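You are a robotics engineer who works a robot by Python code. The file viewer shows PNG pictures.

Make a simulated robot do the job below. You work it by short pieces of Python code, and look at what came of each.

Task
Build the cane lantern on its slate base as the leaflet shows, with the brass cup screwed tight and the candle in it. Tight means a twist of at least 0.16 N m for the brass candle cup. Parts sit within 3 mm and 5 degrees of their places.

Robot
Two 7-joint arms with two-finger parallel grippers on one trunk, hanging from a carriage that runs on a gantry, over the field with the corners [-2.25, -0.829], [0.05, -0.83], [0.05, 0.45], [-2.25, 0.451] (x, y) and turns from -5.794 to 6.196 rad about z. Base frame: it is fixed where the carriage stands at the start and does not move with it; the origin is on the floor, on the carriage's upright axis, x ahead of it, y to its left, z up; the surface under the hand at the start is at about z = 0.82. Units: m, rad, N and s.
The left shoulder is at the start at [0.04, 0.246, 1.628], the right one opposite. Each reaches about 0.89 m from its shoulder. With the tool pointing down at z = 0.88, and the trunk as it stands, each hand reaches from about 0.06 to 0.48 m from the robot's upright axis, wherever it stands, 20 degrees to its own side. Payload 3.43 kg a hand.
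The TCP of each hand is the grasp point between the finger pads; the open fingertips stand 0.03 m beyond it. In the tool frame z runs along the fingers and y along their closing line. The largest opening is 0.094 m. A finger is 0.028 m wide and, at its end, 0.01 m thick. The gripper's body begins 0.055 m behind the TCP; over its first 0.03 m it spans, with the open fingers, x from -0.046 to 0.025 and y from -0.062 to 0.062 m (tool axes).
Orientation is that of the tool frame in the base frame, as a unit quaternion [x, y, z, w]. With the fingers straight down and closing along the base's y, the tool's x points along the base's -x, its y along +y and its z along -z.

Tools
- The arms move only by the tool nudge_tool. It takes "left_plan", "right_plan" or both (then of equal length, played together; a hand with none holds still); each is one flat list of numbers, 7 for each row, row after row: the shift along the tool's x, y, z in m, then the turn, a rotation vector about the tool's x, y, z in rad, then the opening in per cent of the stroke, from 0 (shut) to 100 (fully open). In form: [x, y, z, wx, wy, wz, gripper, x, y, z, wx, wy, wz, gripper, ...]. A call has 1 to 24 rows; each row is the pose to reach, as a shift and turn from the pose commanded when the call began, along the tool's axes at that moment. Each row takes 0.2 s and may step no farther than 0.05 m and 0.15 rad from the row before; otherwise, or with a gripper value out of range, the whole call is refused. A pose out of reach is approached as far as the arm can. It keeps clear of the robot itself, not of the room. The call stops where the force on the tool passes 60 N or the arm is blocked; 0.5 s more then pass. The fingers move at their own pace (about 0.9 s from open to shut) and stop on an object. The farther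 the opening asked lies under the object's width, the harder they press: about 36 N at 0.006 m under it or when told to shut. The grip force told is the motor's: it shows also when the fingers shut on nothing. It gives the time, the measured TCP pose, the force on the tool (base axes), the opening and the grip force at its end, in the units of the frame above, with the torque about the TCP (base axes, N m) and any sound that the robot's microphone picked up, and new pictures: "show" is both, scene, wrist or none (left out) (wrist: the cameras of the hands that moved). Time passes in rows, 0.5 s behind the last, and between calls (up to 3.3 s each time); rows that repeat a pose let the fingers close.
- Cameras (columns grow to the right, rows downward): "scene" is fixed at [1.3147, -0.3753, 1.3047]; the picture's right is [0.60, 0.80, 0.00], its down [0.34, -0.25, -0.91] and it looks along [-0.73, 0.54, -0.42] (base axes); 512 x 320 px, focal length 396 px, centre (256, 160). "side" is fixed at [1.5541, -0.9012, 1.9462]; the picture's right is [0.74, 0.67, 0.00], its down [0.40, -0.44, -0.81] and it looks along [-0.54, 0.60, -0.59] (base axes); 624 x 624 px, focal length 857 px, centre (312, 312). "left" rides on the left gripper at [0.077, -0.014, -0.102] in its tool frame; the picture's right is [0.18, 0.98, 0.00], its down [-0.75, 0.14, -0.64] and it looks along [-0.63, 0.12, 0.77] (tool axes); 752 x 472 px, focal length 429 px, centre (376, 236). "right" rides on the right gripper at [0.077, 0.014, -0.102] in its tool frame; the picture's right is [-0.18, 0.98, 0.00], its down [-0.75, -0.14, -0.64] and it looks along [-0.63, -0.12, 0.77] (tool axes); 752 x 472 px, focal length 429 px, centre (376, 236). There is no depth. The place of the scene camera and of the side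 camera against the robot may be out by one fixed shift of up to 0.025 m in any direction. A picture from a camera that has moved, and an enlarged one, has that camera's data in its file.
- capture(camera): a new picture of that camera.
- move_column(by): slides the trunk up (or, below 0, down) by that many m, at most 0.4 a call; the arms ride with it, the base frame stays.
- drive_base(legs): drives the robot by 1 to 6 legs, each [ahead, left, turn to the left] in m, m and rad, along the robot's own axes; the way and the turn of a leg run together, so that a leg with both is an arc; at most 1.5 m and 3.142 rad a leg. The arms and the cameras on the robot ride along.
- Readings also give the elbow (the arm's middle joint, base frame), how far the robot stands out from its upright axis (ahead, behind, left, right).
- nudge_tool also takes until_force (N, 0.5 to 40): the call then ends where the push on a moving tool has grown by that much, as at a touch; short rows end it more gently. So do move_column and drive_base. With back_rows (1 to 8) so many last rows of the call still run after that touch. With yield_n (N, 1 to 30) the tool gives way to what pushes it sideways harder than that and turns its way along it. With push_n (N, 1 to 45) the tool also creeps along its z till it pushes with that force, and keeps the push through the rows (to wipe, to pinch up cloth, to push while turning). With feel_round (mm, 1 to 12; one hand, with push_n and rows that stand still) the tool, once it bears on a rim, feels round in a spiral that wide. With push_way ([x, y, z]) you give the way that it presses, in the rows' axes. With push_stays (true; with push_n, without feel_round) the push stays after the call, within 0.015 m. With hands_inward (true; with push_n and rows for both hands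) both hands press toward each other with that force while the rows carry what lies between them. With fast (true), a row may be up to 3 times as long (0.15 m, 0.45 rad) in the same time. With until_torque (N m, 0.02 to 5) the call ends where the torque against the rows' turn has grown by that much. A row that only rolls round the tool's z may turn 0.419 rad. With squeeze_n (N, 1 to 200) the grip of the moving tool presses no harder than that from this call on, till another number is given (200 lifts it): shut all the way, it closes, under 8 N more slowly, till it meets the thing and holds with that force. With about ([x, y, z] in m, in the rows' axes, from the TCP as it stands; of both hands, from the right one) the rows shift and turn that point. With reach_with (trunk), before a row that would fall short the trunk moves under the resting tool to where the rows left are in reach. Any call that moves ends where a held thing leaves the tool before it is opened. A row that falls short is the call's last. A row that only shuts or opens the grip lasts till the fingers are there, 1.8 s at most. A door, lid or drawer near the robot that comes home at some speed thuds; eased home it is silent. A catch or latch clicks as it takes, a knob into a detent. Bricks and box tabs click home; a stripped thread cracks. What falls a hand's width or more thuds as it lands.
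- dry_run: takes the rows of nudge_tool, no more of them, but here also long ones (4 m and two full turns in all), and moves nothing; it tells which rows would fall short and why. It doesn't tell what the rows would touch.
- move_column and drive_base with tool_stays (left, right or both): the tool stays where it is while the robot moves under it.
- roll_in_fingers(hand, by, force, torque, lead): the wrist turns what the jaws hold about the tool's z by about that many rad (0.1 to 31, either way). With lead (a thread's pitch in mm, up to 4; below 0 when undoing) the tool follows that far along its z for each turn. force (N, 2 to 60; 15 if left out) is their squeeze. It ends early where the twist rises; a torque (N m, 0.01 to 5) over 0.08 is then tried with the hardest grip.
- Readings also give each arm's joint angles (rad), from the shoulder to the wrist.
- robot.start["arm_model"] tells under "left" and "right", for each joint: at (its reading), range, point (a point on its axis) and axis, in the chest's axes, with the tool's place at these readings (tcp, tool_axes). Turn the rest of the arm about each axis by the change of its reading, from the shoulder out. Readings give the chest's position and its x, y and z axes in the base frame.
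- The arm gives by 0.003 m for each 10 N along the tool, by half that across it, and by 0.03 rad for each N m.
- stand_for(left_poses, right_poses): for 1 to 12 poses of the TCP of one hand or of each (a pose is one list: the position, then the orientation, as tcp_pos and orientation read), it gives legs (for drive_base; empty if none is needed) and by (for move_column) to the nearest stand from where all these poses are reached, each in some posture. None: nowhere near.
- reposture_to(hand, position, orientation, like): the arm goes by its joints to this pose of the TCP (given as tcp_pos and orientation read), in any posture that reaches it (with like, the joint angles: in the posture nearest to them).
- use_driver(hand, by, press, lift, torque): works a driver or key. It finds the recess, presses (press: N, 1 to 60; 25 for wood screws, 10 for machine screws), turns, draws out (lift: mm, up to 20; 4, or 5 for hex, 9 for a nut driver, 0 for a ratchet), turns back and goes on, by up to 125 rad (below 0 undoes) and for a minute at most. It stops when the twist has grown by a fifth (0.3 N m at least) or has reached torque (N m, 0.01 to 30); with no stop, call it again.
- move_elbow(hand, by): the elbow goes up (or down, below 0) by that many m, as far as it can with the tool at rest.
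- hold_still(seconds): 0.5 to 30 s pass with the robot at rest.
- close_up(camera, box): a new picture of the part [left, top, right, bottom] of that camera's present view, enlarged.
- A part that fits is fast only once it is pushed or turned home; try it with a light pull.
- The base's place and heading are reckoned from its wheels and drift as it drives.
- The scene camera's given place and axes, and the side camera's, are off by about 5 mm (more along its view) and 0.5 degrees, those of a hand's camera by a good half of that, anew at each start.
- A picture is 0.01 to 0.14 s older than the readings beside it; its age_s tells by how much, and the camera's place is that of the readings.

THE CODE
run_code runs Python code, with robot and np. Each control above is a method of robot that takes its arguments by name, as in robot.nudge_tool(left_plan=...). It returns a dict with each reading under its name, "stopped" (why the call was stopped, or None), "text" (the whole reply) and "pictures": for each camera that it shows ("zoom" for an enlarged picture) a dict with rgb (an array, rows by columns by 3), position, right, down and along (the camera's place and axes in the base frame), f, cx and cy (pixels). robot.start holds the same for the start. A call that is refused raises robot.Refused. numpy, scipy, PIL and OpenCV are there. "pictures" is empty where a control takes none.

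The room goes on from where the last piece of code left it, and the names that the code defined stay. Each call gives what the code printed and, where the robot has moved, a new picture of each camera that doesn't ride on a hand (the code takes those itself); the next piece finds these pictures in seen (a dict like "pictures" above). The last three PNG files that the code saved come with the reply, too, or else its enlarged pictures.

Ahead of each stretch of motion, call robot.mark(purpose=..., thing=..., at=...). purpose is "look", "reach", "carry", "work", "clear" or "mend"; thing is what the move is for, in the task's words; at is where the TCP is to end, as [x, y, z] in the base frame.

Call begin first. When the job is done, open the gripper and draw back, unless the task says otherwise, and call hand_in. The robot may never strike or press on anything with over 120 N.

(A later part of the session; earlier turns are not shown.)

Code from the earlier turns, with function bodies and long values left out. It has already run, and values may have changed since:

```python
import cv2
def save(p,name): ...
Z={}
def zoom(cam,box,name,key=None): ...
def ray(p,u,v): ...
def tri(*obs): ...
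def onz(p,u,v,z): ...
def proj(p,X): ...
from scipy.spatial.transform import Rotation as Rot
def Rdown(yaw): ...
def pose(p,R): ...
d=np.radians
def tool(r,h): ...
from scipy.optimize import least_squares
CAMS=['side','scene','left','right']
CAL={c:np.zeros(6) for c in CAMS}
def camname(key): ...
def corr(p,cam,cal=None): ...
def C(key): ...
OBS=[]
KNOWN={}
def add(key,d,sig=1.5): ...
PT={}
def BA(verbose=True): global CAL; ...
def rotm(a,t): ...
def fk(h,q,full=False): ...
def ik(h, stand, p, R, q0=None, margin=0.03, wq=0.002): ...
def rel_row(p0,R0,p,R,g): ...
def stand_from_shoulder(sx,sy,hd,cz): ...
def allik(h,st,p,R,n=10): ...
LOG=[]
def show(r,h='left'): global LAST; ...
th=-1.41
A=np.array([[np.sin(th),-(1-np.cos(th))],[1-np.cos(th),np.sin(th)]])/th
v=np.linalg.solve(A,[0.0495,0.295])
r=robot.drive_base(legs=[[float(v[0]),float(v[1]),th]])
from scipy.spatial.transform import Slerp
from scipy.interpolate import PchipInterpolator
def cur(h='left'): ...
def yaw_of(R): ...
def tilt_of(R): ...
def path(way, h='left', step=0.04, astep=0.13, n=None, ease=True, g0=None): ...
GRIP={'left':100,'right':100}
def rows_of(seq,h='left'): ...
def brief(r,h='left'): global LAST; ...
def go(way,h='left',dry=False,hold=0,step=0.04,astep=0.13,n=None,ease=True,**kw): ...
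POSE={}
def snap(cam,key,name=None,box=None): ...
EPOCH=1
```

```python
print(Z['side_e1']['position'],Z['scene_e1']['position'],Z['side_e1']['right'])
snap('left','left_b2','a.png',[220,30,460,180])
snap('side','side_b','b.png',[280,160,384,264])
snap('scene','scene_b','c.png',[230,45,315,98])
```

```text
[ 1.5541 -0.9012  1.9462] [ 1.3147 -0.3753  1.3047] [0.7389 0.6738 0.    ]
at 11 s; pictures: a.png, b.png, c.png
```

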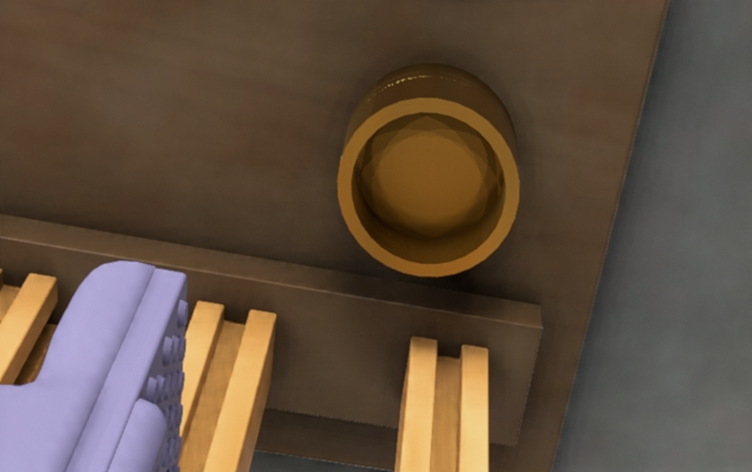

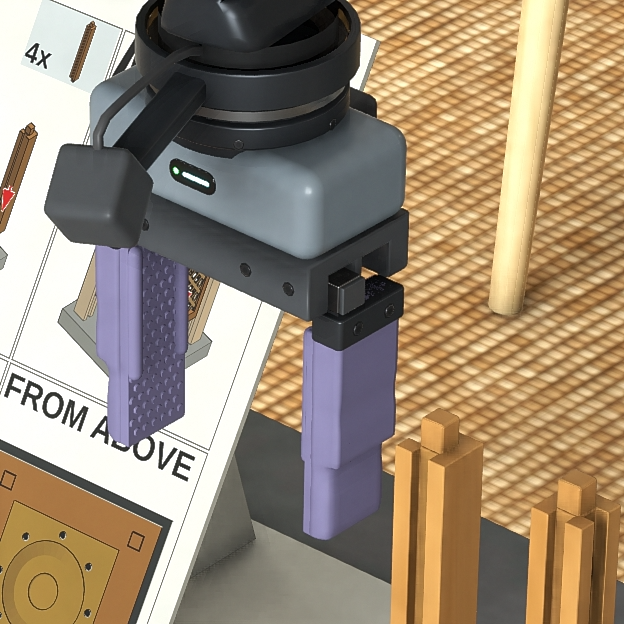

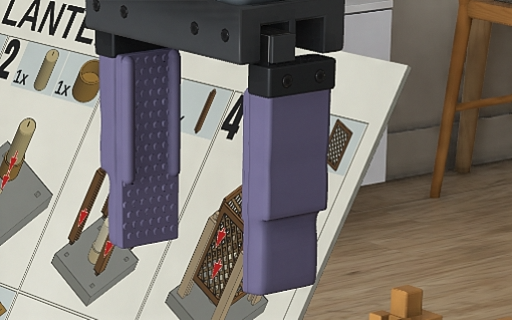

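```python
from scipy.sparse import lil_matrix
def orth(R):
    U,_,Vt=np.linalg.svd(R);return U@Vt
def camR(p): return orth(np.stack([p['right'],p['down'],p['along']],1))
# nominal mount of the left camera, from the pictures so far
Ms=[(POSE[k][1].T@camR(Z[k]),POSE[k][1].T@(Z[k]['position']-POSE[k][0])) for k in('left_a','left_b')]
pL,RL=tool(robot.start,'left');Ms.append((RL.T@camR(Z['left_f']),RL.T@(Z['left_f']['position']-pL)))
for m in Ms: print(m[0].round(4).tolist(),m[1])
for k in Z:
    if k not in POSE:
        POSE[k]=tool(robot.start,'right' if k in('side_rf','scene_rf','side_rw','scene_rw') or k.startswith('right') else 'left')
CAL.setdefault('drift0',np.zeros(3))
def drift(cal,ep):
    if ep==EPOCH: return np.eye(3),np.zeros(3)
    dd=cal['drift%d'%ep];R=rotm([0,0,1],dd[2]);c=np.array([0.05,0.3,0]);return R,c-R@c+np.array([dd[0],dd[1],0])
def pid(k): return tuple(np.round(POSE[k][0],4))
PN={}
def cam_of(k,cal,pn):
    p=Z[k];cam=camname(k);R=p.setdefault('R',camR(p)) if 'R' not in p else p['R'];c=cal[cam]
    pos=np.array(p['position'])+R@c[:3];R=R@rotv(c[3:])
    if cam in('side','scene'):
        pos=pos+cal['shift'];Rd,td=drift(cal,0)
    else:
        e=pn.get(pid(k))
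        if e is not None:
            Re=rotv(e[3:]);pos=POSE[k][0]+e[:3]+Re@(pos-POSE[k][0]);R=Re@R
        Rd,td=drift(cal,p['epoch'])
    pos=Rd@pos+td;R=Rd@R
    return dict(position=pos,right=R[:,0],down=R[:,1],along=R[:,2],f=p['f'],cx=p['cx'],cy=p['cy'],rgb=p['rgb'])
def rotv(v):
    t=np.linalg.norm(v);return np.eye(3) if t<1e-12 else rotm(v,t)
def tool_of(k,cal,pn):
    p,R=POSE[k];e=pn.get(pid(k))
    if e is not None: p=p+e[:3];R=rotv(e[3:])@R
    Rd,td=drift(cal,Z[k]['epoch']);return Rd@p+td,Rd@R
def C(k): return cam_of(k,CAL,PN)
# tool points: name -> (prior, sigma)
TP={}
def tip(sx,sy,op):
    n=f'T:tip{sx}{sy}_{op}';TP[n]=(np.array([sx*0.0135,sy*op/2,0.03]),np.array([.0005,.0005,.0005]));return n
OB2=[]
for k,n,u,v,s in OBS:
    if n in KNOWN:
        t=n.replace('left','').replace('right','');sx=-1 if t[0]=='-' else 1;sy=-1 if t.endswith('-1') and len(t)>(2 if sx==1 else 3) else 1
        n=tip(sx,sy,0.094)
    OB2.append((k,n,u,v,s))
OBS=OB2
print([(o[0],o[1]) for o in OBS if o[1].startswith('T:')])
def BA(verbose=True):
    global CAL,PN
    names=sorted({o[1] for o in OBS})
    names=[n for n in names if n in TP or sum(o[1]==n for o in OBS)>=2]
    obs=[o for o in OBS if o[1] in names]
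    keys=sorted({o[0] for o in obs})
    pids=sorted({pid(o[0]) for o in obs if camname(o[0]) in('left','right') or o[1] in TP})
    X0=[(PT.get(n,TP[n][0]) if n in TP else tri(*[(C(k),u,v) for k,n2,u,v,s in obs if n2==n])[0]) for n in names]
    ck=list(CAL.keys());ln=[len(CAL[c]) for c in ck];off=np.concatenate([[0],np.cumsum(ln)]);o1=off[-1];o2=o1+6*len(pids)
    x0=np.concatenate([CAL[c] for c in ck]+[PN.get(i,np.zeros(6)) for i in pids]+X0)
    def un(x):
        return {c:x[off[i]:off[i+1]] for i,c in enumerate(ck)},{p:x[o1+6*i:o1+6*i+6] for i,p in enumerate(pids)},{n:x[o2+3*i:o2+3+3*i] for i,n in enumerate(names)}
    sg0=[]
    for c in ck:
        sg0.append(np.array([.004,.004,.008,.006,.006,.006])*(1 if c in('side','scene') else 0.6) if c in CAMS else (np.ones(3)*0.015 if c=='shift' else np.array([.01,.01,.03])))
    sg0=np.concatenate(sg0+[np.array([.0004]*3+[.001]*3)]*len(pids))
    tn=[n for n in names if n in TP]
    def f(x):
        cal,pn,P=un(x);cs={k:cam_of(k,cal,pn) for k in keys};ts={k:tool_of(k,cal,pn) for k in keys}
        r=[(proj(cs[k],ts[k][0]+ts[k][1]@P[n] if n in TP else P[n])-(u,v))/s for k,n,u,v,s in obs]
        r.append(x[:o2]/sg0);r+=[(P[n]-TP[n][0])/TP[n][1] for n in tn]
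        return np.concatenate(r)
    m=2*len(obs)+o2+3*len(tn);S=lil_matrix((m,len(x0)),dtype=int)
    for i,(k,n,u,v,s) in enumerate(obs):
        S[2*i:2*i+2,:o1]=1
        if pid(k) in pids: j=o1+6*pids.index(pid(k));S[2*i:2*i+2,j:j+6]=1
        j=o2+3*names.index(n);S[2*i:2*i+2,j:j+3]=1
    for j in range(o2): S[2*len(obs)+j,j]=1
    for i,n in enumerate(tn):
        j=o2+3*names.index(n)
        for a in range(3): S[2*len(obs)+o2+3*i+a,j+a]=1
    from scipy.optimize._numdiff import approx_derivative,group_columns
    S=S.tocsr();gr=group_columns(S)
    jac=lambda x: approx_derivative(f,x,method='2-point',abs_step=1e-7,sparsity=(S,gr)).toarray()
    sol=least_squares(f,x0,jac=jac,x_scale=0.001,loss='soft_l1',f_scale=2,max_nfev=40)
    CAL,PN,P=un(sol.x);PT.update(P)
    global COV
    cov=np.linalg.inv(sol.jac.T@sol.jac);sd=np.sqrt(np.diag(cov));COV=un(sd)
    res=f(sol.x)[:2*len(obs)].reshape(-1,2)
    if verbose:
        for k,v in CAL.items(): print(k,(v*1000).round(1),'+-',(COV[0][k]*1000).round(1))
        print('pose noise',[(v*1000).round(1).tolist() for v in PN.values()])
        print('rms',res.std(),[(o[0],o[1],(r*o[4]).round(1).tolist()) for o,r in zip(obs,res) if np.abs(r).max()>1.5])
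    return P
add('side_e1',{tip(-1,-1,0.094):(165,493),tip(1,-1,0.094):(233,455),tip(-1,1,0.094):(398,594)},3)
add('scene_e1',{tip(-1,-1,0.094):(217,236),tip(1,-1,0.094):(295,227)},3)
add('side_b',{tip(1,1,0.0752):(129,447),tip(-1,1,0.0752):(185,418),tip(1,-1,0.0752):(303,534)},3)
add('scene_b',{tip(1,1,0.0752):(122,249),tip(-1,1,0.0752):(178,239),tip(1,-1,0.0752):(244,293)},3)
add('left_a2',{'h1':(219.5,164),'h2':(276,311),'h3':(125,358),'h4':(47,229),'f2':(304,321),'f3':(117,378),'i1':(200,205),'i2':(239,296),'i3':(140,329),'i4':(92,245),'cup':(471,245),'p1':(709,428)},1.5)
add('left_b2',{'cup':(428.5,187)},1.5)
add('left_b',{'p4':(21,257)},1.5)
P=BA()
for n in ['cup','p1','p2','p3','p4','stud','candle','h1','h2','h3','h4']: print(n,P[n],COV[2][n]*1000)
```

```text
[[0.1838, -0.7537, -0.631], [0.983, 0.1402, 0.1189], [-0.0012, -0.6421, 0.7666]] [ 0.0769 -0.013  -0.1033]
[[0.1819, -0.7535, -0.6318], [0.9833, 0.1389, 0.1175], [-0.0008, -0.6426, 0.7662]] [ 0.0769 -0.0127 -0.1022]
[[0.1845, -0.7542, -0.6302], [0.9828, 0.1429, 0.1168], [0.002, -0.6409, 0.7676]] [ 0.0794 -0.0125 -0.1018]
[('side_lf', 'T:tip11_0.094'), ('side_lf', 'T:tip-11_0.094'), ('side_lf', 'T:tip-1-1_0.094'), ('side_rf', 'T:tip11_0.094'), ('side_rf', 'T:tip-11_0.094'), ('side_rf', 'T:tip-1-1_0.094'), ('scene_lf', 'T:tip11_0.094'), ('scene_lf', 'T:tip-11_0.094'), ('scene_lf', 'T:tip-1-1_0.094'), ('scene_rf', 'T:tip11_0.094'), ('scene_rf', 'T:tip-11_0.094'), ('scene_rf', 'T:tip-1-1_0.094'), ('left_f', 'T:tip1-1_0.094'), ('left_f', 'T:tip-1-1_0.094'), ('left_f', 'T:tip11_0.094'), ('left_f', 'T:tip-11_0.094'), ('right_f', 'T:tip1-1_0.094'), ('right_f', 'T:tip-1-1_0.094'), ('right_f', 'T:tip11_0.094'), ('right_f', 'T:tip-11_0.094')]
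side [ 0.8  0.1 -1.  -0.7  1.4 -1.1] +- [3.2 3.2 5.4 2.3 2.2 1.7]
scene [-1.   1.1  0.2 -1.4 -3.2 -1. ] +- [3.2 3.2 5.3 2.6 2.6 1.6]
left [-4.1  1.4 -7.1 -1.6  2.1 -0.6] +- [0.7 0.7 0.9 2.2 1.9 1.9]
right [0.2 2.1 0.4 1.3 3.5 1.5] +- [0.7 0.7 1.1 2.9 2.5 2.7]
shift [  6.9 -10.4 -14.9] +- [5.  4.3 4.5]
drift0 [ 2.   1.8 -1.9] +- [1.  1.7 2.7]
pose noise [[0.1, 0.4, 0.1, 0.1, -0.0, -0.1], [0.0, 0.0, 0.1, 0.1, -0.1, 0.1], [0.0, 0.1, 0.1, 0.1, -0.3, 0.0], [-0.1, -0.0, -0.2, 0.3, 0.1, 0.0], [-0.1, -0.4, -0.2, -0.4, 0.0, 0.2]]
rms 0.35420260334585385 [('left_f', 'T:tip-1-1_0.094', [-1.1, -8.3])]
cup [0.6152 0.2163 0.854 ] [0.6273 0.6922 0.9419]
p1 [0.6021 0.2736 1.0216] [0.8357 1.1071 0.903 ]
p2 [0.6609 0.2753 1.0205] [2.6818 3.2302 2.229 ]
p3 [0.7225 0.2737 1.0211] [2.5348 3.2815 2.243 ]
p4 [0.7821 0.2745 1.0216] [0.8437 1.14   0.9613]
stud [0.397  0.0444 0.8498] [3.1471 2.1749 2.3738]
candle [0.5303 0.0897 0.8934] [2.6607 2.1443 2.0905]
h1 [0.6085 0.0348 0.8498] [0.6774 0.6437 0.8104]
h2 [0.7046 0.1095 0.8497] [0.7405 0.7842 0.8527]
h3 [0.7795 0.013  0.8498] [0.8981 0.92   0.9411]
h4 [ 0.6836 -0.0619  0.8501] [0.8463 0.7287 0.885 ]
at 11 s; pictures: none, as the robot has not moved
```

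```python
for l in LOG: print(l['right_tcp_pos'],l['right_orientation'],l['chest position'],l['robot x, y, heading'])
p=robot.capture(camera='right')['pictures']['right'];print({k:v for k,v in p.items() if k!='rgb'})
print({k:v for k,v in robot.start['pictures']['right'].items() if k!='rgb'})
r=robot.capture(camera='left');print(r.keys(),r['text'])
for k in('left_a','left_a2','left_b','left_b2'): print(Z[k]['position'],Z[k]['along'])
for l in LOG[1:]:
    P_,R_=fk('left',l['left_joint angles']);Rz=rotm([0,0,1],l['robot x, y, heading'][2]);print(Rz@P_+l['chest position'],l['left_tcp_pos'])
```

```text
[0.0123, -0.2487, 1.1072] [0.662, 0.749, 0.0, 0.0] [0.0495, 0.2956, 1.6284] [0.0495, 0.2951, -1.45]
[0.0121, -0.2485, 1.1071] [0.662, 0.749, 0.0, 0.0] [0.0496, 0.2957, 1.6284] [0.0496, 0.2952, -1.45]
[0.0122, -0.2485, 1.1071] [0.662, 0.749, 0.0, 0.0] [0.0496, 0.2958, 1.6284] [0.0496, 0.2952, -1.45]
{'position': array([ 0.0182, -0.1716,  1.2079]), 'right': array([ 0.998 , -0.0621,  0.    ]), 'down': array([-0.0477, -0.7655,  0.6417]), 'along': array([-0.0399, -0.6404, -0.767 ]), 'f': 429.2, 'cx': 376.0, 'cy': 236.0, 'age_s': 0.031}
{'position': array([ 0.4597, -0.0887,  1.2089]), 'right': array([ 0.1855,  0.9826, -0.0005]), 'down': array([ 0.7533, -0.1418,  0.6422]), 'along': array([ 0.631 , -0.1195, -0.7666]), 'f': 429.2, 'cx': 376.0, 'cy': 236.0, 'age_s': 0.021}
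dict_keys(['stopped', 'text', 'taken', 'pictures']) taken
[ 0.4528 -0.0296  1.2326] [ 0.6212  0.1741 -0.7641]
[ 0.4528 -0.0296  1.2326] [ 0.6212  0.1741 -0.7641]
[0.6216 0.0882 1.1829] [-0.1214  0.6336 -0.7641]
[0.6216 0.0882 1.1829] [-0.1214  0.6336 -0.7641]
[ 0.5295 -0.01    1.1306] [0.5287, -0.0099, 1.1296]
[0.6072 0.1643 1.0817] [0.6084, 0.1654, 1.081]
at 11 s; pictures: none, as the robot has not moved
```

```python
from scipy.ndimage import map_coordinates,gaussian_filter
def projN(p,X):
    dd=np.asarray(X)-p['position'];w=dd@p['along']
    return np.stack([p['cx']+p['f']*(dd@p['right'])/w,p['cy']+p['f']*(dd@p['down'])/w],-1)
def overlay(c,lines,name,scale=1,crop=None,pts=None):
    im=cv2.resize(c['rgb'],None,fx=scale,fy=scale,interpolation=cv2.INTER_CUBIC) if scale!=1 else c['rgb'].copy()
    im=np.ascontiguousarray(im)
    for L in lines:
        uv=projN(c,np.array(L))*scale-0.5
        cv2.polylines(im,[(uv*16).round().astype(np.int32)],False,(255,0,0),1,cv2.LINE_AA,4)
    if pts is not None:
        for u,v in pts: cv2.circle(im,(int((u*scale-0.5)*16),int((v*scale-0.5)*16)),16,(0,255,0),-1,cv2.LINE_AA,4)
    if crop: im=im[int(crop[1]*scale):int(crop[3]*scale),int(crop[0]*scale):int(crop[2]*scale)]
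    if name: save(im,name)
    return im
def circ(c,r,a0=0,a1=360,n=48):
    a=np.radians(np.linspace(a0,a1,n));return np.array(c)+np.stack([r*np.cos(a),r*np.sin(a),0*a],1)
def seg(a,b,n=10,m=0.08): return np.array(a)+np.linspace(m,1-m,n)[:,None]*(np.array(b)-np.array(a))
def edgefit(model,x0,sig,search=(8,4,2.5),blur=1.0,thr=2.0,verbose=True):
    # model(x)-> list of (cam, Nx3 polyline); snaps every point to the strongest edge along its normal
    x=np.array(x0,float);x0=x.copy();ims={}
    for s in search:
        T=[]
        for c,L in model(x):
            if id(c['rgb']) not in ims: ims[id(c['rgb'])]=[gaussian_filter(c['rgb'][...,i].astype(float),blur) for i in range(3)]
            im=ims[id(c['rgb'])];uv=projN(c,L);tg=np.gradient(uv,axis=0);tg/=np.linalg.norm(tg,axis=1)[:,None]+1e-12;nr=np.stack([-tg[:,1],tg[:,0]],1)
            ts=np.arange(-s-0.5,s+0.51,0.25);prof=0
            for o in(-1.5,0,1.5):
                q=uv[:,None]+nr[:,None]*ts[None,:,None]+tg[:,None]*o-0.5
                prof=prof+np.stack([map_coordinates(i,[q[...,1],q[...,0]],order=1,mode='nearest') for i in im],-1)/3
            g=np.linalg.norm(prof[:,4:]-prof[:,:-4],axis=-1);tt=ts[2:-2]
            j=(g*np.exp(-0.5*(tt/(1.2*s))**2)).argmax(1);gm=g[np.arange(len(j)),j]
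            H,W=im[0].shape
            ok=(gm>thr)&(j>0)&(j<len(tt)-1)&(uv[:,0]>2)&(uv[:,0]<W-2)&(uv[:,1]>2)&(uv[:,1]<H-2)
            T.append((uv+nr*tt[j][:,None],nr,ok))
        def f(y):
            return np.concatenate([(((projN(c,L)-t)*nr).sum(1))[ok] for (c,L),(t,nr,ok) in zip(model(y),T)]+[(y-x0)/np.array(sig)])
        sol=least_squares(f,x,x_scale=np.array(sig),loss='soft_l1',f_scale=0.7);x=sol.x
    rr=sol.fun[:-len(x)]
    if verbose: print('fit',x,'n',len(rr),'med',np.median(np.abs(rr)).round(2),'sd',np.sqrt(np.diag(np.linalg.inv(sol.jac.T@sol.jac)))*1000)
    return x
c=C('left_b2')
x=edgefit(lambda x:[(c,circ([x[0],x[1],0.854],x[2])),(c,circ([x[0],x[1],0.854],x[3]))],[0.6152,0.2163,0.0225,0.019],[.01]*4)
for uv in [(411,337),(437,340),(462,345),(488,348),(197,301),(276,313)]: print(onz(c,*uv,0.843))
cs=C('side_posts')
print(tri((c,488,348),(cs,115,413)),tri((c,411,337),(cs,152,432)),tri((c,541,327),(cs,79,410)))
overlay(cs,[circ([x[0],x[1],0.854],x[2]),circ([x[0],x[1],0.828],x[2])],'a.png',2,[0,380,200,560])
overlay(c,[circ([x[0],x[1],0.854],x[2]),circ([x[0],x[1],0.828],x[2]),circ([x[0],x[1],0.838],x[3])],'b.png')
```

```text
fit [0.6152 0.2177 0.0231 0.0195] n 96 med 0.04 sd [0.0377 0.0388 0.0384 0.038 ]
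[0.6131 0.2643 0.843 ]
[0.6057 0.2639 0.843 ]
[0.5985 0.2641 0.843 ]
[0.5911 0.2637 0.843 ]
[0.6729 0.2644 0.843 ]
[0.6511 0.264  0.843 ]
(array([0.5904, 0.2653, 0.8388]), [0.5, 0.5]) (array([0.6125, 0.2656, 0.8389]), [0.8, 0.8]) (array([0.5768, 0.2561, 0.8388]), [0.6, 0.6])
at 11 s; pictures: a.png, b.png
```

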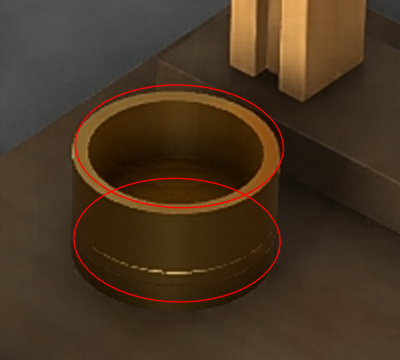

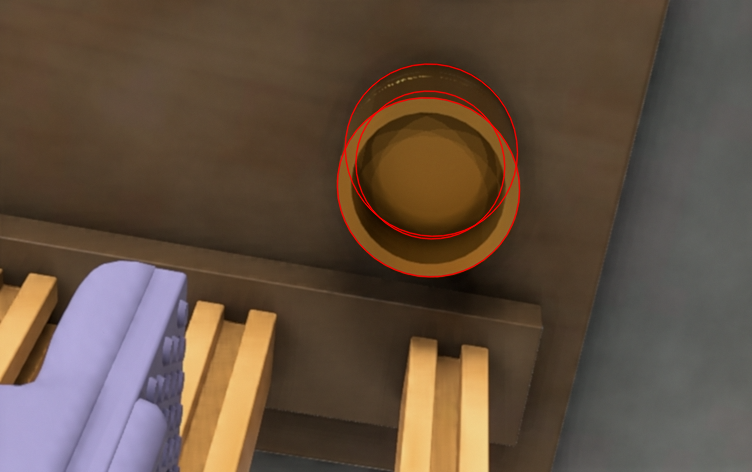

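```python
go([([0.614,0.200,1.03],Rdown(d(90)),72),([0.6152,0.206,0.945],Rdown(d(90)),68)],step=0.03)
snap('left','left_c','a.png')
snap('left','left_c2','b.png',[240,30,520,206])
snap('side','side_c','c.png',[280,180,420,330])
c=C('left_c2')
x=edgefit(lambda x:[(c,circ([x[0],x[1],0.8535],x[2])),(c,circ([x[0],x[1],0.8535],x[3]))],[0.6152,0.2175,0.023,0.0195],[.01]*4,search=(14,6,3))
p,R=cur();print(R.T@(Z['left_c']['position']-p))
```

```text
t=12.6 stop=None p=[0.6135 0.2058 0.9469] yaw=89.84 tilt=[-0.41 -0.08] F=[-0.4, -0.1, 0.0] M=[0.01, -0.01, 0.02] open=0.0639 gf=0.0
   q=[0.136, -0.124, 1.347, 1.304, 0.428, -1.187, 1.271] elbow=[0.2956, 0.2355, 1.2904] chest=[0.0496, 0.2958, 1.6284]
    ["left joints allow a turn about the tool's z of: [6.283, -3.316]"]
fit [0.6153 0.2186 0.0233 0.0197] n 96 med 0.13 sd [0.0286 0.0295 0.0295 0.0287]
[ 0.0758 -0.0132 -0.1016]
at 13 s; pictures: scene, side, a.png, b.png, c.png
```

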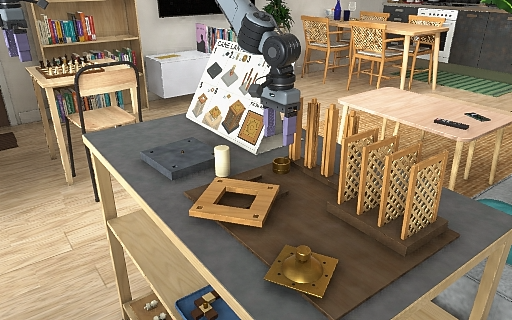

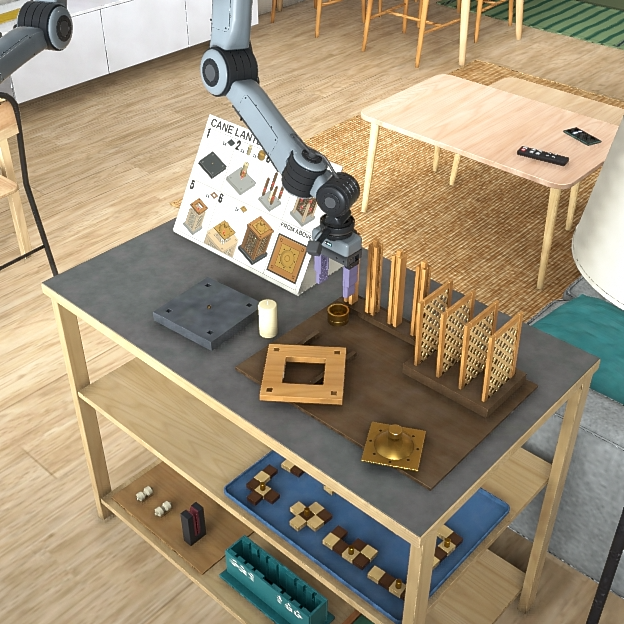

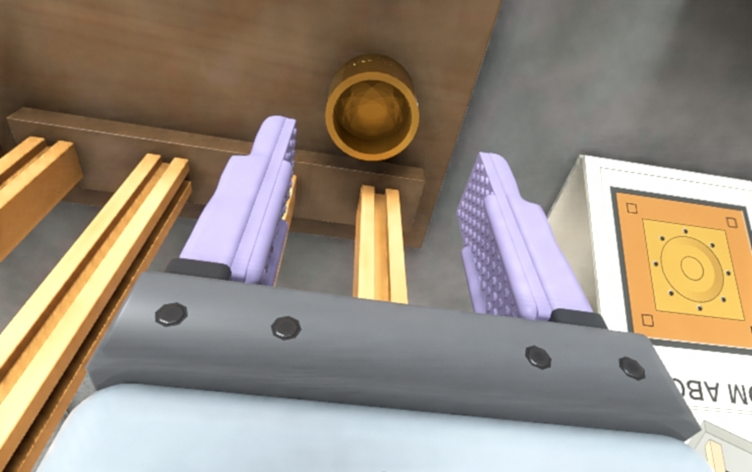

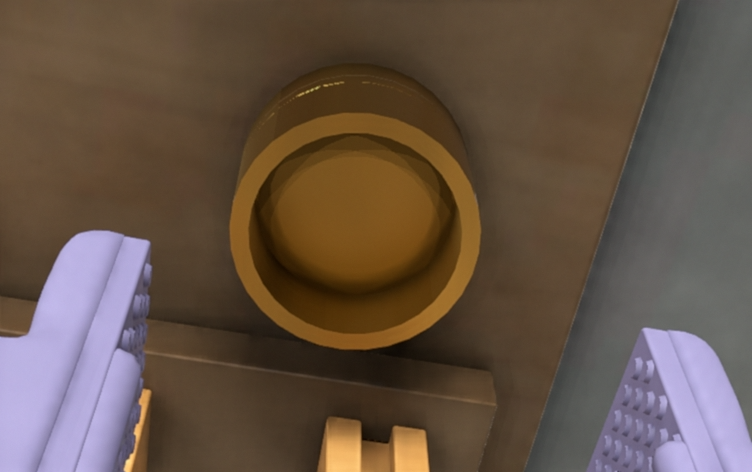

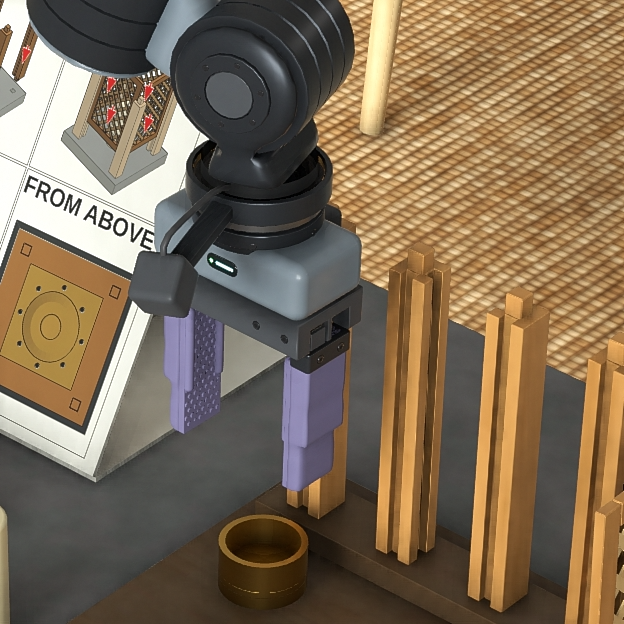

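```python
def H(p,R):
    T=np.eye(4);T[:3,:3]=R;T[:3,3]=p;return T
T=H([0.4576,-0.1885,1.171],Rdown(-1.449))
for l,l2,(p,yw) in zip(LOG,LOG[1:],[([0.53,-0.01,1.13],5),([0.605,0.165,1.08],90),([0.6152,0.206,0.945],90)]):
    T=T@np.linalg.inv(H(*tool(l,'left')))@H(p,Rdown(d(yw)))
    print(T[:3,3],yaw_of(T[:3,:3]),tilt_of(T[:3,:3]),'|',l2['left_tcp_pos'],yaw_of(tool(l2,'left')[1]),tilt_of(tool(l2,'left')[1]))
CMD={'left':(T[:3,3].copy(),orth(T[:3,:3])),'right':tool(LAST,'right')}
def meas(h='left'): return tool(LAST,h)
def cur(h='left'): return CMD[h]
def resync(h='left'): CMD[h]=meas(h)
def go(way,h='left',dry=False,hold=0,step=0.04,astep=0.13,n=None,ease=True,**kw):
    seq=path(way,h,step,astep,n,ease);seq+= [seq[-1]]*hold
    if dry:
        k=int(np.ceil(len(seq)/24));sq=seq[::-1][::k][::-1]
        print(len(seq),'rows;',robot.dry_run(**{h+'_plan':rows_of(sq,h)})['text']);return
    while seq:
        m=len(seq) if len(seq)<=24 else int(np.ceil(len(seq)/np.ceil(len(seq)/24)))
        part,seq=seq[:m],seq[m:]
        r=robot.nudge_tool(**{h+'_plan':rows_of(part,h)},**kw);GRIP[h]=part[-1][2];brief(r,h)
        CMD[h]=part[-1][:2]
        if r['stopped'] or 'push_n' in kw or 'yield_n' in kw or 'short' in r['text']:
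            resync(h)
            if r['stopped']: break
    return r
def snap(cam,key,name=None,box=None):
    if box is None: p=robot.capture(camera=cam)['pictures'][cam]
    else: p=robot.close_up(camera=cam,box=[int(round(b)) for b in box])['pictures']['zoom']
    Z[key]=p;POSE[key]=meas();p['epoch']=EPOCH;p['cmd']=CMD['left']
    if name: save(p,name)
    return p
def grip(g,h='left',**kw):
    r=robot.nudge_tool(**{h+'_plan':[0,0,0,0,0,0,g]},**kw);GRIP[h]=g;brief(r,h);return r
r=go([([0.6153,0.2115,0.925],Rdown(d(90)),66),([0.6153,0.2115,0.863],Rdown(d(90)),66)],until_force=4,step=0.02,ease=False)
if not r['stopped']:
    grip(0,squeeze_n=20)
snap('left','left_d','a.png')
snap('side','side_d','b.png',[290,240,394,344])
```

```text
[ 0.5302 -0.0101  1.1303] 4.921816942997052 [0. 0.] | [0.5287, -0.0099, 1.1296] 5.043836046646295 [0.229  0.0101]
[0.6067 0.1646 1.0804] 89.87802119732106 [-0.229  -0.0096] | [0.6084, 0.1654, 1.081] 90.16185205398402 [-0.1623  0.1619]
[0.6136 0.2048 0.9442] 89.7163586497493 [-0.0675 -0.1723] | [0.6135, 0.2058, 0.9469] 89.8382072008552 [-0.4053 -0.0805]
t=16.4 stop=None p=[0.6148 0.2085 0.8647] yaw=89.68 tilt=[0.   0.16] F=[0.4, 0.5, 0.9] M=[0.01, -0.01, 0.04] open=0.0619 gf=0.0
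   q=[0.183, 0.035, 1.461, 0.866, 0.293, -0.901, 1.323] elbow=[0.349, 0.2304, 1.2964] chest=[0.0496, 0.2958, 1.6284]
    ["left joints allow a turn about the tool's z of: [6.283, -2.967]"]
t=17.9 stop=None p=[0.6151 0.2087 0.8648] yaw=90.16 tilt=[-0.08  0.24] F=[-0.4, 0.0, 1.4] M=[-0.04, 0.0, -0.03] open=0.0456 gf=18.5
   q=[0.185, 0.035, 1.464, 0.866, 0.295, -0.899, 1.326] elbow=[0.3486, 0.228, 1.2963] chest=[0.0496, 0.2958, 1.6284]
    ['left_mean force: [-0.16, 0.13, 0.22]', "left joints allow a turn about the tool's z of: [6.283, -2.967]"]
at 18 s; pictures: scene, side, a.png, b.png
```

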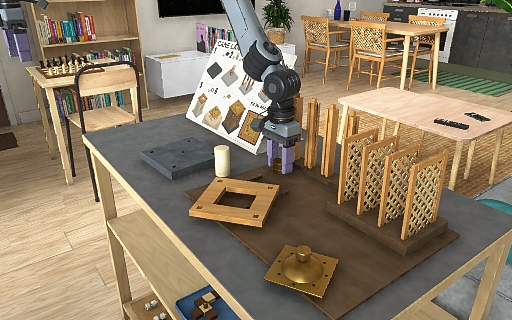

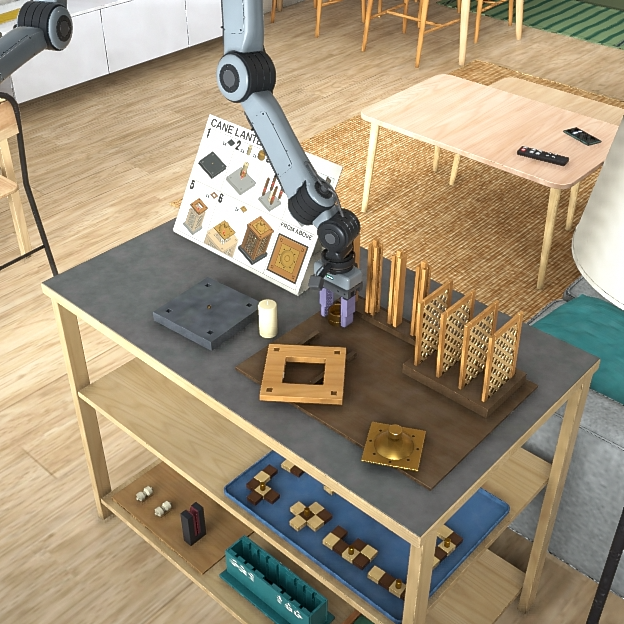

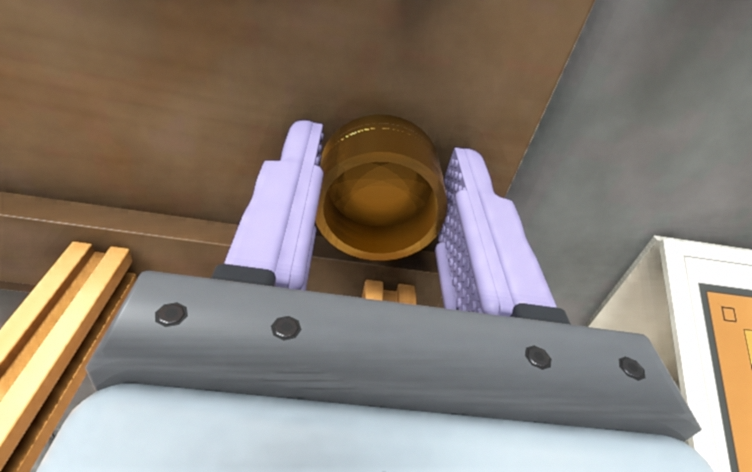

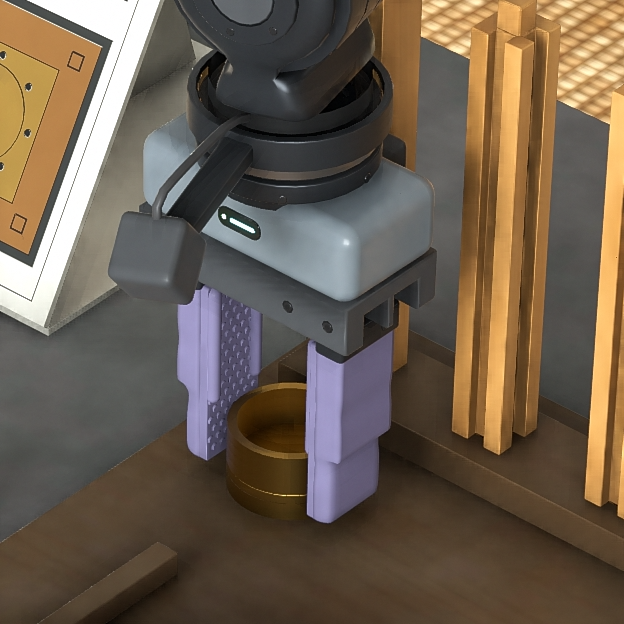

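```python
snap('left','left_d2',None,[280,90,490,280])
robot.mark(purpose='carry',thing='brass candle cup',at=[0.397,0.035,0.885])
r=go([([0.6153,0.206,0.895],Rdown(d(90)),0),([0.575,0.17,0.975],Rdown(d(90)),0),([0.47,0.085,0.985],Rdown(d(90)),0),([0.397,0.035,0.962],Rdown(d(90)),0)],step=0.035)
snap('left','left_e','a.png')
snap('left','left_e2','b.png',[260,50,530,280])
snap('side','side_e','c.png',[150,230,270,350])
snap('scene','scene_e',None,[125,100,240,180])
```

```text
t=21.6 stop=None p=[0.3953 0.0368 0.9615] yaw=90.32 tilt=[-0.08  0.24] F=[0.9, -1.3, -1.0] M=[-0.06, 0.0, 0.03] open=0.0457 gf=17.7
   q=[-0.216, -0.204, 0.316, 1.524, 0.379, -1.232, 2.311] elbow=[0.2332, 0.3214, 1.2937] chest=[0.0496, 0.2958, 1.6285]
    ["left joints allow a turn about the tool's z of: [6.283, 0.0]"]
at 22 s; pictures: scene, side, a.png, b.png, c.png
```

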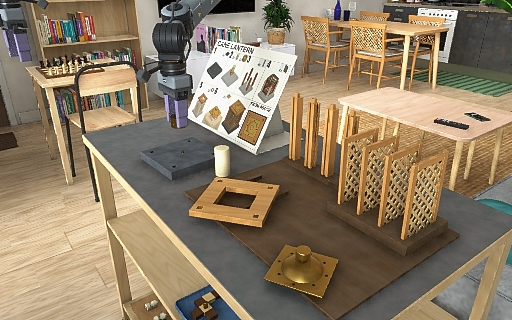

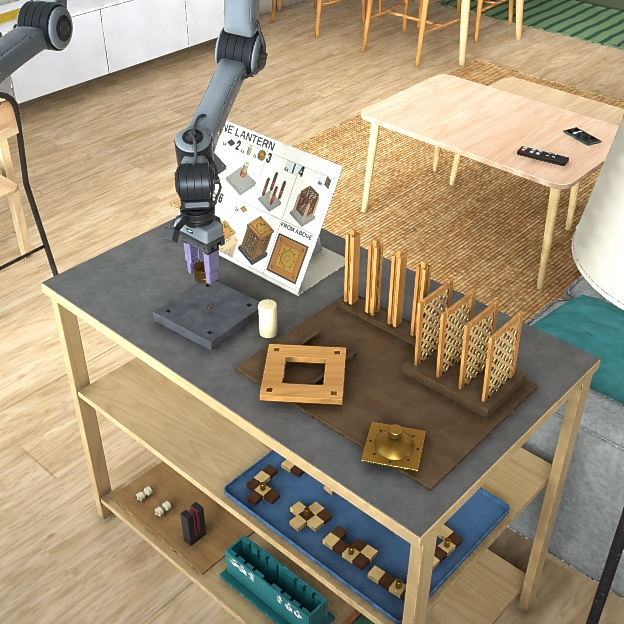

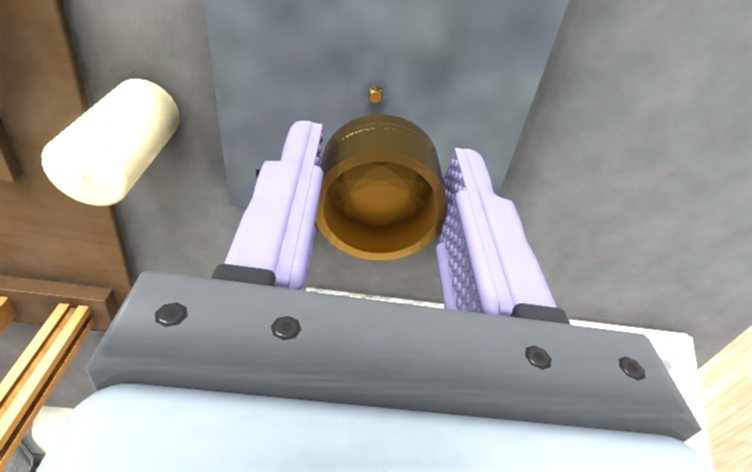

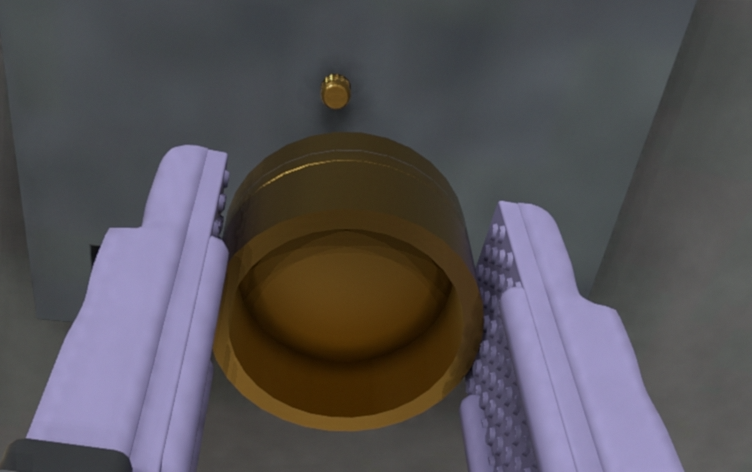

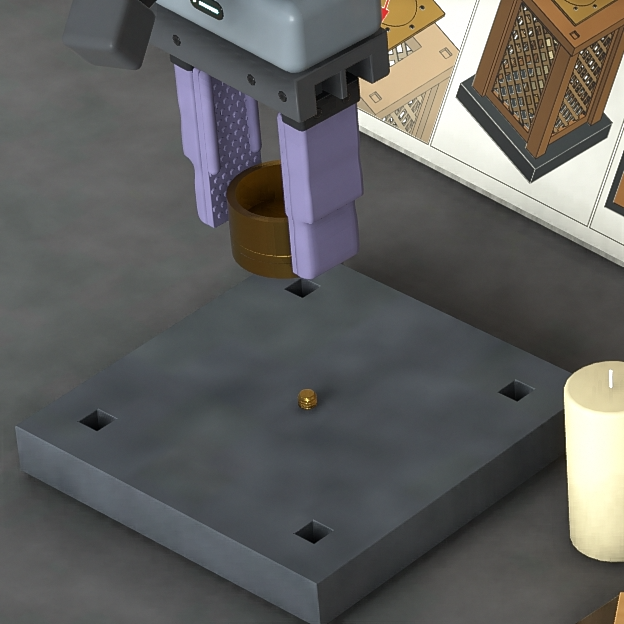

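```python
from scipy.optimize._numdiff import approx_derivative,group_columns
for k in Z: Z[k].setdefault('cam',camname(k))
def mount(h):
    seen_={};
    for k in Z:
        if camname(k)==h: seen_[pid(k)]=(POSE[k][1].T@camR(Z[k]),POSE[k][1].T@(Z[k]['position']-POSE[k][0]))
    if h=='right':
        return orth(np.array([[-0.1845,0.983,0],[-0.7538,-0.1415,-0.6417],[-0.6307,-0.1184,0.767]]).T),np.array([0.077,0.0142,-0.102])
    return orth(np.array([[0.1845,0.983,0],[-0.7538,0.1415,-0.6417],[-0.6307,0.1184,0.767]]).T),np.array([0.077,-0.014,-0.102])
MOUNT={h:mount(h) for h in('left','right')}
def avgpose(k):
    # mean of the TCP reading and of the hand camera's own pose at that stop
    p,R=POSE[k];i=pid(k)
    if i in AP: return AP[i]
    for k2 in Z:
        if camname(k2) in('left','right') and pid(k2)==i:
            Rm,tm=MOUNT[camname(k2)];R2=camR(Z[k2])@Rm.T;p2=Z[k2]['position']-R2@tm
            AP[i]=((p+p2)/2,orth(R+R2));return AP[i]
    return p,R
AP={}
for k in('left_f','left_a','left_b','left_c','left_d','left_e'):
    p,R=POSE[k];pa,Ra=avgpose(k);print(k,2*(pa-p)*1000,2*Rot.from_matrix(Ra@R.T).as_rotvec()*1000)
def tool_of(k,cal=None,pn=None):
    cal=CAL if cal is None else cal;pn=PN if pn is None else pn
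    p,R=avgpose(k);e=pn.get(pid(k))
    if e is not None: p=p+e[:3];R=rotv(e[3:])@R
    Rd,td=drift(cal,Z[k]['epoch']);return Rd@p+td,Rd@R
def cam_of(k,cal,pn):
    p=Z[k];cam=camname(k);c=cal[cam]
    if cam in('side','scene'):
        if 'R' not in p: p['R']=camR(p)
        R=p['R'];pos=np.array(p['position'])+R@c[:3]+cal['shift'];R=R@rotv(c[3:]);Rd,td=drift(cal,0);pos=Rd@pos+td;R=Rd@R
    else:
        pt,Rt=tool_of(k,cal,pn);Rm,tm=MOUNT[cam];pos=pt+Rt@(tm+Rm@c[:3]);R=Rt@Rm@rotv(c[3:])
    return dict(position=pos,right=R[:,0],down=R[:,1],along=R[:,2],f=p['f'],cx=p['cx'],cy=p['cy'],rgb=p['rgb'])
TP={'T:tip':(np.array([0.0135,0,0.03]),np.array([.001,.001,.0005])),'T:so':(np.array([0.02,0.045,-0.063]),np.ones(3)*0.01),'T:si':(np.array([0.02,0.027,-0.063]),np.ones(3)*0.01)}
def tip(sx,sy,op): return ('T:tip',sx,sy,op/2)
def so(sx,sy): return ('T:so',sx,sy,0)
def si(sx,sy): return ('T:si',sx,sy,0)
OB2=[]
import re
for k,n,u,v,s in OBS:
    if isinstance(n,str) and n.startswith('T:tip'):
        m=re.match(r'T:tip(-?1)(-?1)_(.*)',n);n=tip(int(m[1]),int(m[2]),float(m[3]))
    OB2.append((k,n,u,v,s))
OBS=OB2
def bn(n): return n[0] if isinstance(n,tuple) else n
def BA(verbose=True):
    global CAL,PN,COV
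    names=sorted({bn(o[1]) for o in OBS})
    names=[n for n in names if n in TP or sum(o[1]==n for o in OBS)>=2]
    obs=[o for o in OBS if bn(o[1]) in names]
    keys=sorted({o[0] for o in obs})
    pids=sorted({pid(o[0]) for o in obs if camname(o[0]) in('left','right') or bn(o[1]) in TP})
    X0=[(PT.get(n,TP[n][0]) if n in TP else tri(*[(C(k),u,v) for k,n2,u,v,s in obs if n2==n])[0]) for n in names]
    ck=list(CAL.keys());ln=[len(CAL[c]) for c in ck];off=np.concatenate([[0],np.cumsum(ln)]);o1=off[-1];o2=o1+6*len(pids)
    x0=np.concatenate([CAL[c] for c in ck]+[PN.get(i,np.zeros(6)) for i in pids]+X0)
    def un(x):
        return {c:x[off[i]:off[i+1]] for i,c in enumerate(ck)},{p:x[o1+6*i:o1+6*i+6] for i,p in enumerate(pids)},{n:x[o2+3*i:o2+3+3*i] for i,n in enumerate(names)}
    sg0=[]
    for c in ck:
        sg0.append(np.array([.004,.004,.008,.006,.006,.006])*(1 if c in('side','scene') else 0.6) if c in CAMS else (np.ones(3)*0.015 if c=='shift' else np.array([.01,.01,.03])))
    sg0=np.concatenate(sg0+[np.array([.0007]*3+[.0015]*3)]*len(pids))
    tn=[n for n in names if n in TP]
    def f(x):
        cal,pn,P=un(x);cs={k:cam_of(k,cal,pn) for k in keys};ts={k:tool_of(k,cal,pn) for k in keys};r=[]
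        for k,n,u,v,s in obs:
            X=ts[k][0]+ts[k][1]@((P[n[0]]+[0,n[3],0])*[n[1],n[2],1]) if isinstance(n,tuple) else P[n]
            r.append((proj(cs[k],X)-(u,v))/s)
        r.append(x[:o2]/sg0);r+=[(P[n]-TP[n][0])/TP[n][1] for n in tn]
        return np.concatenate(r)
    m=2*len(obs)+o2+3*len(tn);S=lil_matrix((m,len(x0)),dtype=int)
    for i,(k,n,u,v,s) in enumerate(obs):
        S[2*i:2*i+2,:o1]=1
        if pid(k) in pids: j=o1+6*pids.index(pid(k));S[2*i:2*i+2,j:j+6]=1
        j=o2+3*names.index(bn(n));S[2*i:2*i+2,j:j+3]=1
    for j in range(o2): S[2*len(obs)+j,j]=1
    for i,n in enumerate(tn):
        j=o2+3*names.index(n)
        for a in range(3): S[2*len(obs)+o2+3*i+a,j+a]=1
    S=S.tocsr();gr=group_columns(S)
    jac=lambda x: approx_derivative(f,x,method='2-point',abs_step=1e-7,sparsity=(S,gr)).toarray()
    sol=least_squares(f,x0,jac=jac,x_scale=0.001,loss='soft_l1',f_scale=2,max_nfev=30)
    CAL,PN,P=un(sol.x);PT.update(P)
    cov=np.linalg.inv(sol.jac.T@sol.jac);sd=np.sqrt(np.diag(cov));COV=un(sd)
    res=f(sol.x)[:2*len(obs)].reshape(-1,2)
    if verbose:
        for k,v in CAL.items(): print(k,(v*1000).round(1),'+-',(COV[0][k]*1000).round(1))
        print('pose noise rms',np.sqrt((np.array(list(PN.values()))**2).mean(0))*1000,[(n,P[n]) for n in tn])
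        print('rms',res.std(),[(o[0],o[1],(r*o[4]).round(1).tolist()) for o,r in zip(obs,res) if np.abs(r).max()>1.7])
    return P
add('left_b',{so(1,-1):(171.5,314),si(1,-1):(286,327.5),si(1,1):(538.5,356.5),so(1,1):(632,368)},1.5)
add('side_b',{so(1,-1):(288.5,289),si(1,-1):(245.5,269.5)},1.2)
add('scene_b',{so(1,-1):(223,35),si(1,-1):(194,28),si(1,1):(124,12)},1.2)
add('side_c',{so(1,-1):(284,339),si(1,-1):(256,325)},1.2)
add('side_d',{so(1,-1):(327.5,327),si(1,-1):(287.5,306)},1.2)
add('side_e',{so(1,-1):(282.5,96),si(1,-1):(251,79),so(1,1):(176.5,40),'stud':(307.5,394),'bh--':(98.5,420.5),'bh+-':(314,532),'bh-+':(302,288),'bh++':(517,391)},1.2)
add('side_lf',{so(-1,-1):(295.5,276),si(-1,-1):(331,260)},1.2)
add('side_rf',{so(-1,-1):(206,203),si(-1,-1):(253,178),so(-1,1):(412,99)},1.2)
add('scene_rf',{so(-1,-1):(175,53),si(-1,-1):(221,48),so(-1,1):(371,34)},1.2)
add('side_e1',{so(-1,1):(308,311),si(-1,1):(262.5,293)},1.2)
add('left_c2',{'cup':(355.5,229)},3)
add('left_e2',{'stud':(336,95),tip(1,-1,0.0457):(227,153),tip(1,1,0.0457):(500,202)},2)
add('left_c2',{tip(1,-1,0.0639):(151,241),tip(1,1,0.0639):(644,328)},2)
P=BA()
for n in ['cup','p1','p4','stud','bh--','bh+-','bh-+','candle','h1']: print(n,P[n],COV[2][n]*1000)
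snap('left','left_e3','a.png',[340,70,420,120])
save(Z['scene_e'],'b.png')
```

```text
left_f [-2.4682  1.2875 -0.2531] [-2.1295  0.6667  0.0103]
left_a [0.0139 1.1144 1.3494] [ 1.3022 -0.2148 -0.6764]
left_b [-1.2049  0.1865  0.2495] [ 0.9902  1.0003 -2.6279]
left_c [-0.6727  1.067  -0.5237] [-1.3804 -0.6631 -0.8239]
left_d [-0.1263  3.0454  0.3931] [-0.4981 -1.119  -0.2885]
left_e [ 0.9402 -0.254   0.3123] [-0.2169 -1.288  -1.1619]
side [ 1.6  0.6 -0.7  0.1 -0.4 -1. ] +- [3.1 3.  5.4 1.7 1.7 1.4]
scene [-1.6  0.6  1.1 -0.4 -5.2 -0.2] +- [3.  3.  5.3 2.2 2.2 1.3]
left [-2.8 -0.8 -7.3 -4.6  0.3 -2.3] +- [0.2 0.5 0.7 1.9 1.5 1.6]
right [ 1.9  1.9 -0.5 -0.2  1.8  1.7] +- [0.6 0.7 1.1 2.8 2.3 2.7]
shift [  8.3  -7.9 -16.3] +- [4.6 4.3 4.2]
drift0 [ 0.8  0.2 -1.1] +- [0.9 1.5 2.5]
pose noise rms [0.2713 0.3918 0.5129 0.335  0.4422 0.2404] [('T:si', array([ 0.0244,  0.0215, -0.064 ])), ('T:so', array([ 0.0244,  0.0392, -0.0639])), ('T:tip', array([0.0137, 0.0009, 0.0301]))]
rms 1.4493295674580358 [('left_f', ('T:tip', -1, -1, 0.047), [-1.7, -8.5]), ('left_b', 'p4', [-0.3, 3.4]), ('side_e', ('T:so', 1, 1, 0), [-28.5, -14.5])]
cup [0.6149 0.2144 0.8543] [0.5583 0.675  1.0318]
p1 [0.6008 0.2725 1.0214] [0.833  1.0882 1.0338]
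p4 [0.7811 0.2732 1.0216] [0.8046 1.1396 1.0425]
stud [0.3974 0.0425 0.8514] [0.8082 0.7946 1.1286]
bh-- [ 0.3426 -0.0239  0.8469] [2.5325 1.721  2.1018]
bh+- [ 0.4629 -0.0141  0.8458] [2.1633 1.6029 1.9766]
bh-+ [0.3313 0.0985 0.8453] [2.8934 2.2047 2.3706]
candle [0.5292 0.0889 0.8937] [2.5994 2.0975 2.0906]
h1 [0.6078 0.034  0.8504] [0.6579 0.6375 0.9032]
at 22 s; pictures: a.png, b.png
```

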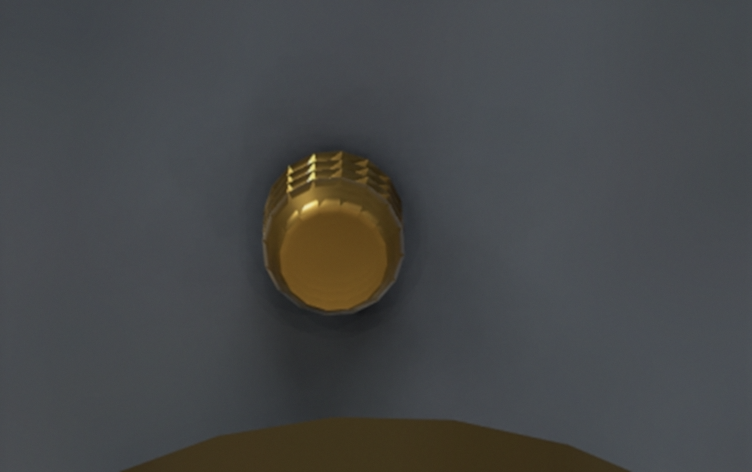

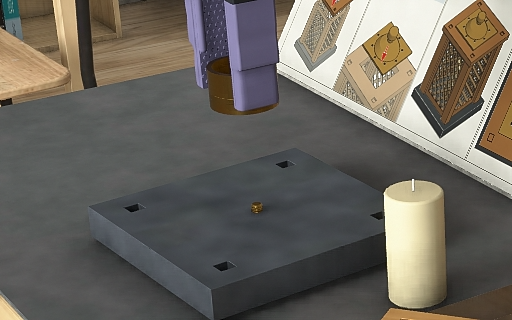

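```python
OBS=[(k,si(1,1),u,v,s) if (k=='side_e' and n==so(1,1)) else (k,n,u,v,s) for k,n,u,v,s in OBS]
OBS=[o for o in OBS if not(o[0]=='left_f' and o[1]==tip(-1,-1,0.094))]
add('left_e3',{'stud':(333.5,259)},3)
P=BA(False);print(P['stud'],CAL['left']*1000)
c=C('left_e2');pt,Rt=tool_of('left_e2');cs=C('side_e');cc=C('scene_e')
def tcirc(pt,Rt,cen,r,a0=0,a1=360,n=40): return pt+circ(cen,r,a0,a1,n)@Rt.T
def cupm(x):
    return [(c,tcirc(pt,Rt,x[:3],0.023,110,250)),(c,tcirc(pt,Rt,x[:3],x[3],-70,70)),(c,tcirc(pt,Rt,x[:3],x[3],110,250)),(c,tcirc(pt,Rt,x[:3]+[0,0,x[4]],0.023,-50,50))]
x=edgefit(cupm,[-0.007,0,0.011,0.0195,0.026],[.01]*5,search=(16,8,3))
overlay(c,[L for _,L in cupm(x)],'a.png')
cupT=x.copy()
cw=pt+Rt@x[:3];print('cup rim centre world',cw,'tool',pt,tilt_of(Rt),'cmd',CMD['left'][0])
overlay(cs,[circ(cw,0.023),circ(cw-[0,0,x[4]],0.023)],'b.png',3,[180,130,380,300])
overlay(cc,[circ(cw,0.023),circ(cw-[0,0,x[4]],0.023)],'c.png',4,[170,30,310,130])
```

```text
[0.3971 0.0433 0.8506] [-2.8781 -0.8203 -7.6411 -5.2622  0.628  -2.5226]
fit [-0.005   0.      0.0106  0.0195  0.0269] n 160 med 0.19 sd [0.1644 0.0435 0.2031 0.0431 0.2054]
cup rim centre world [0.3956 0.0416 0.9512] tool [0.3956 0.0366 0.9618] [-0.048   0.2113] cmd [0.397 0.035 0.962]
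at 22 s; pictures: a.png, b.png, c.png
```

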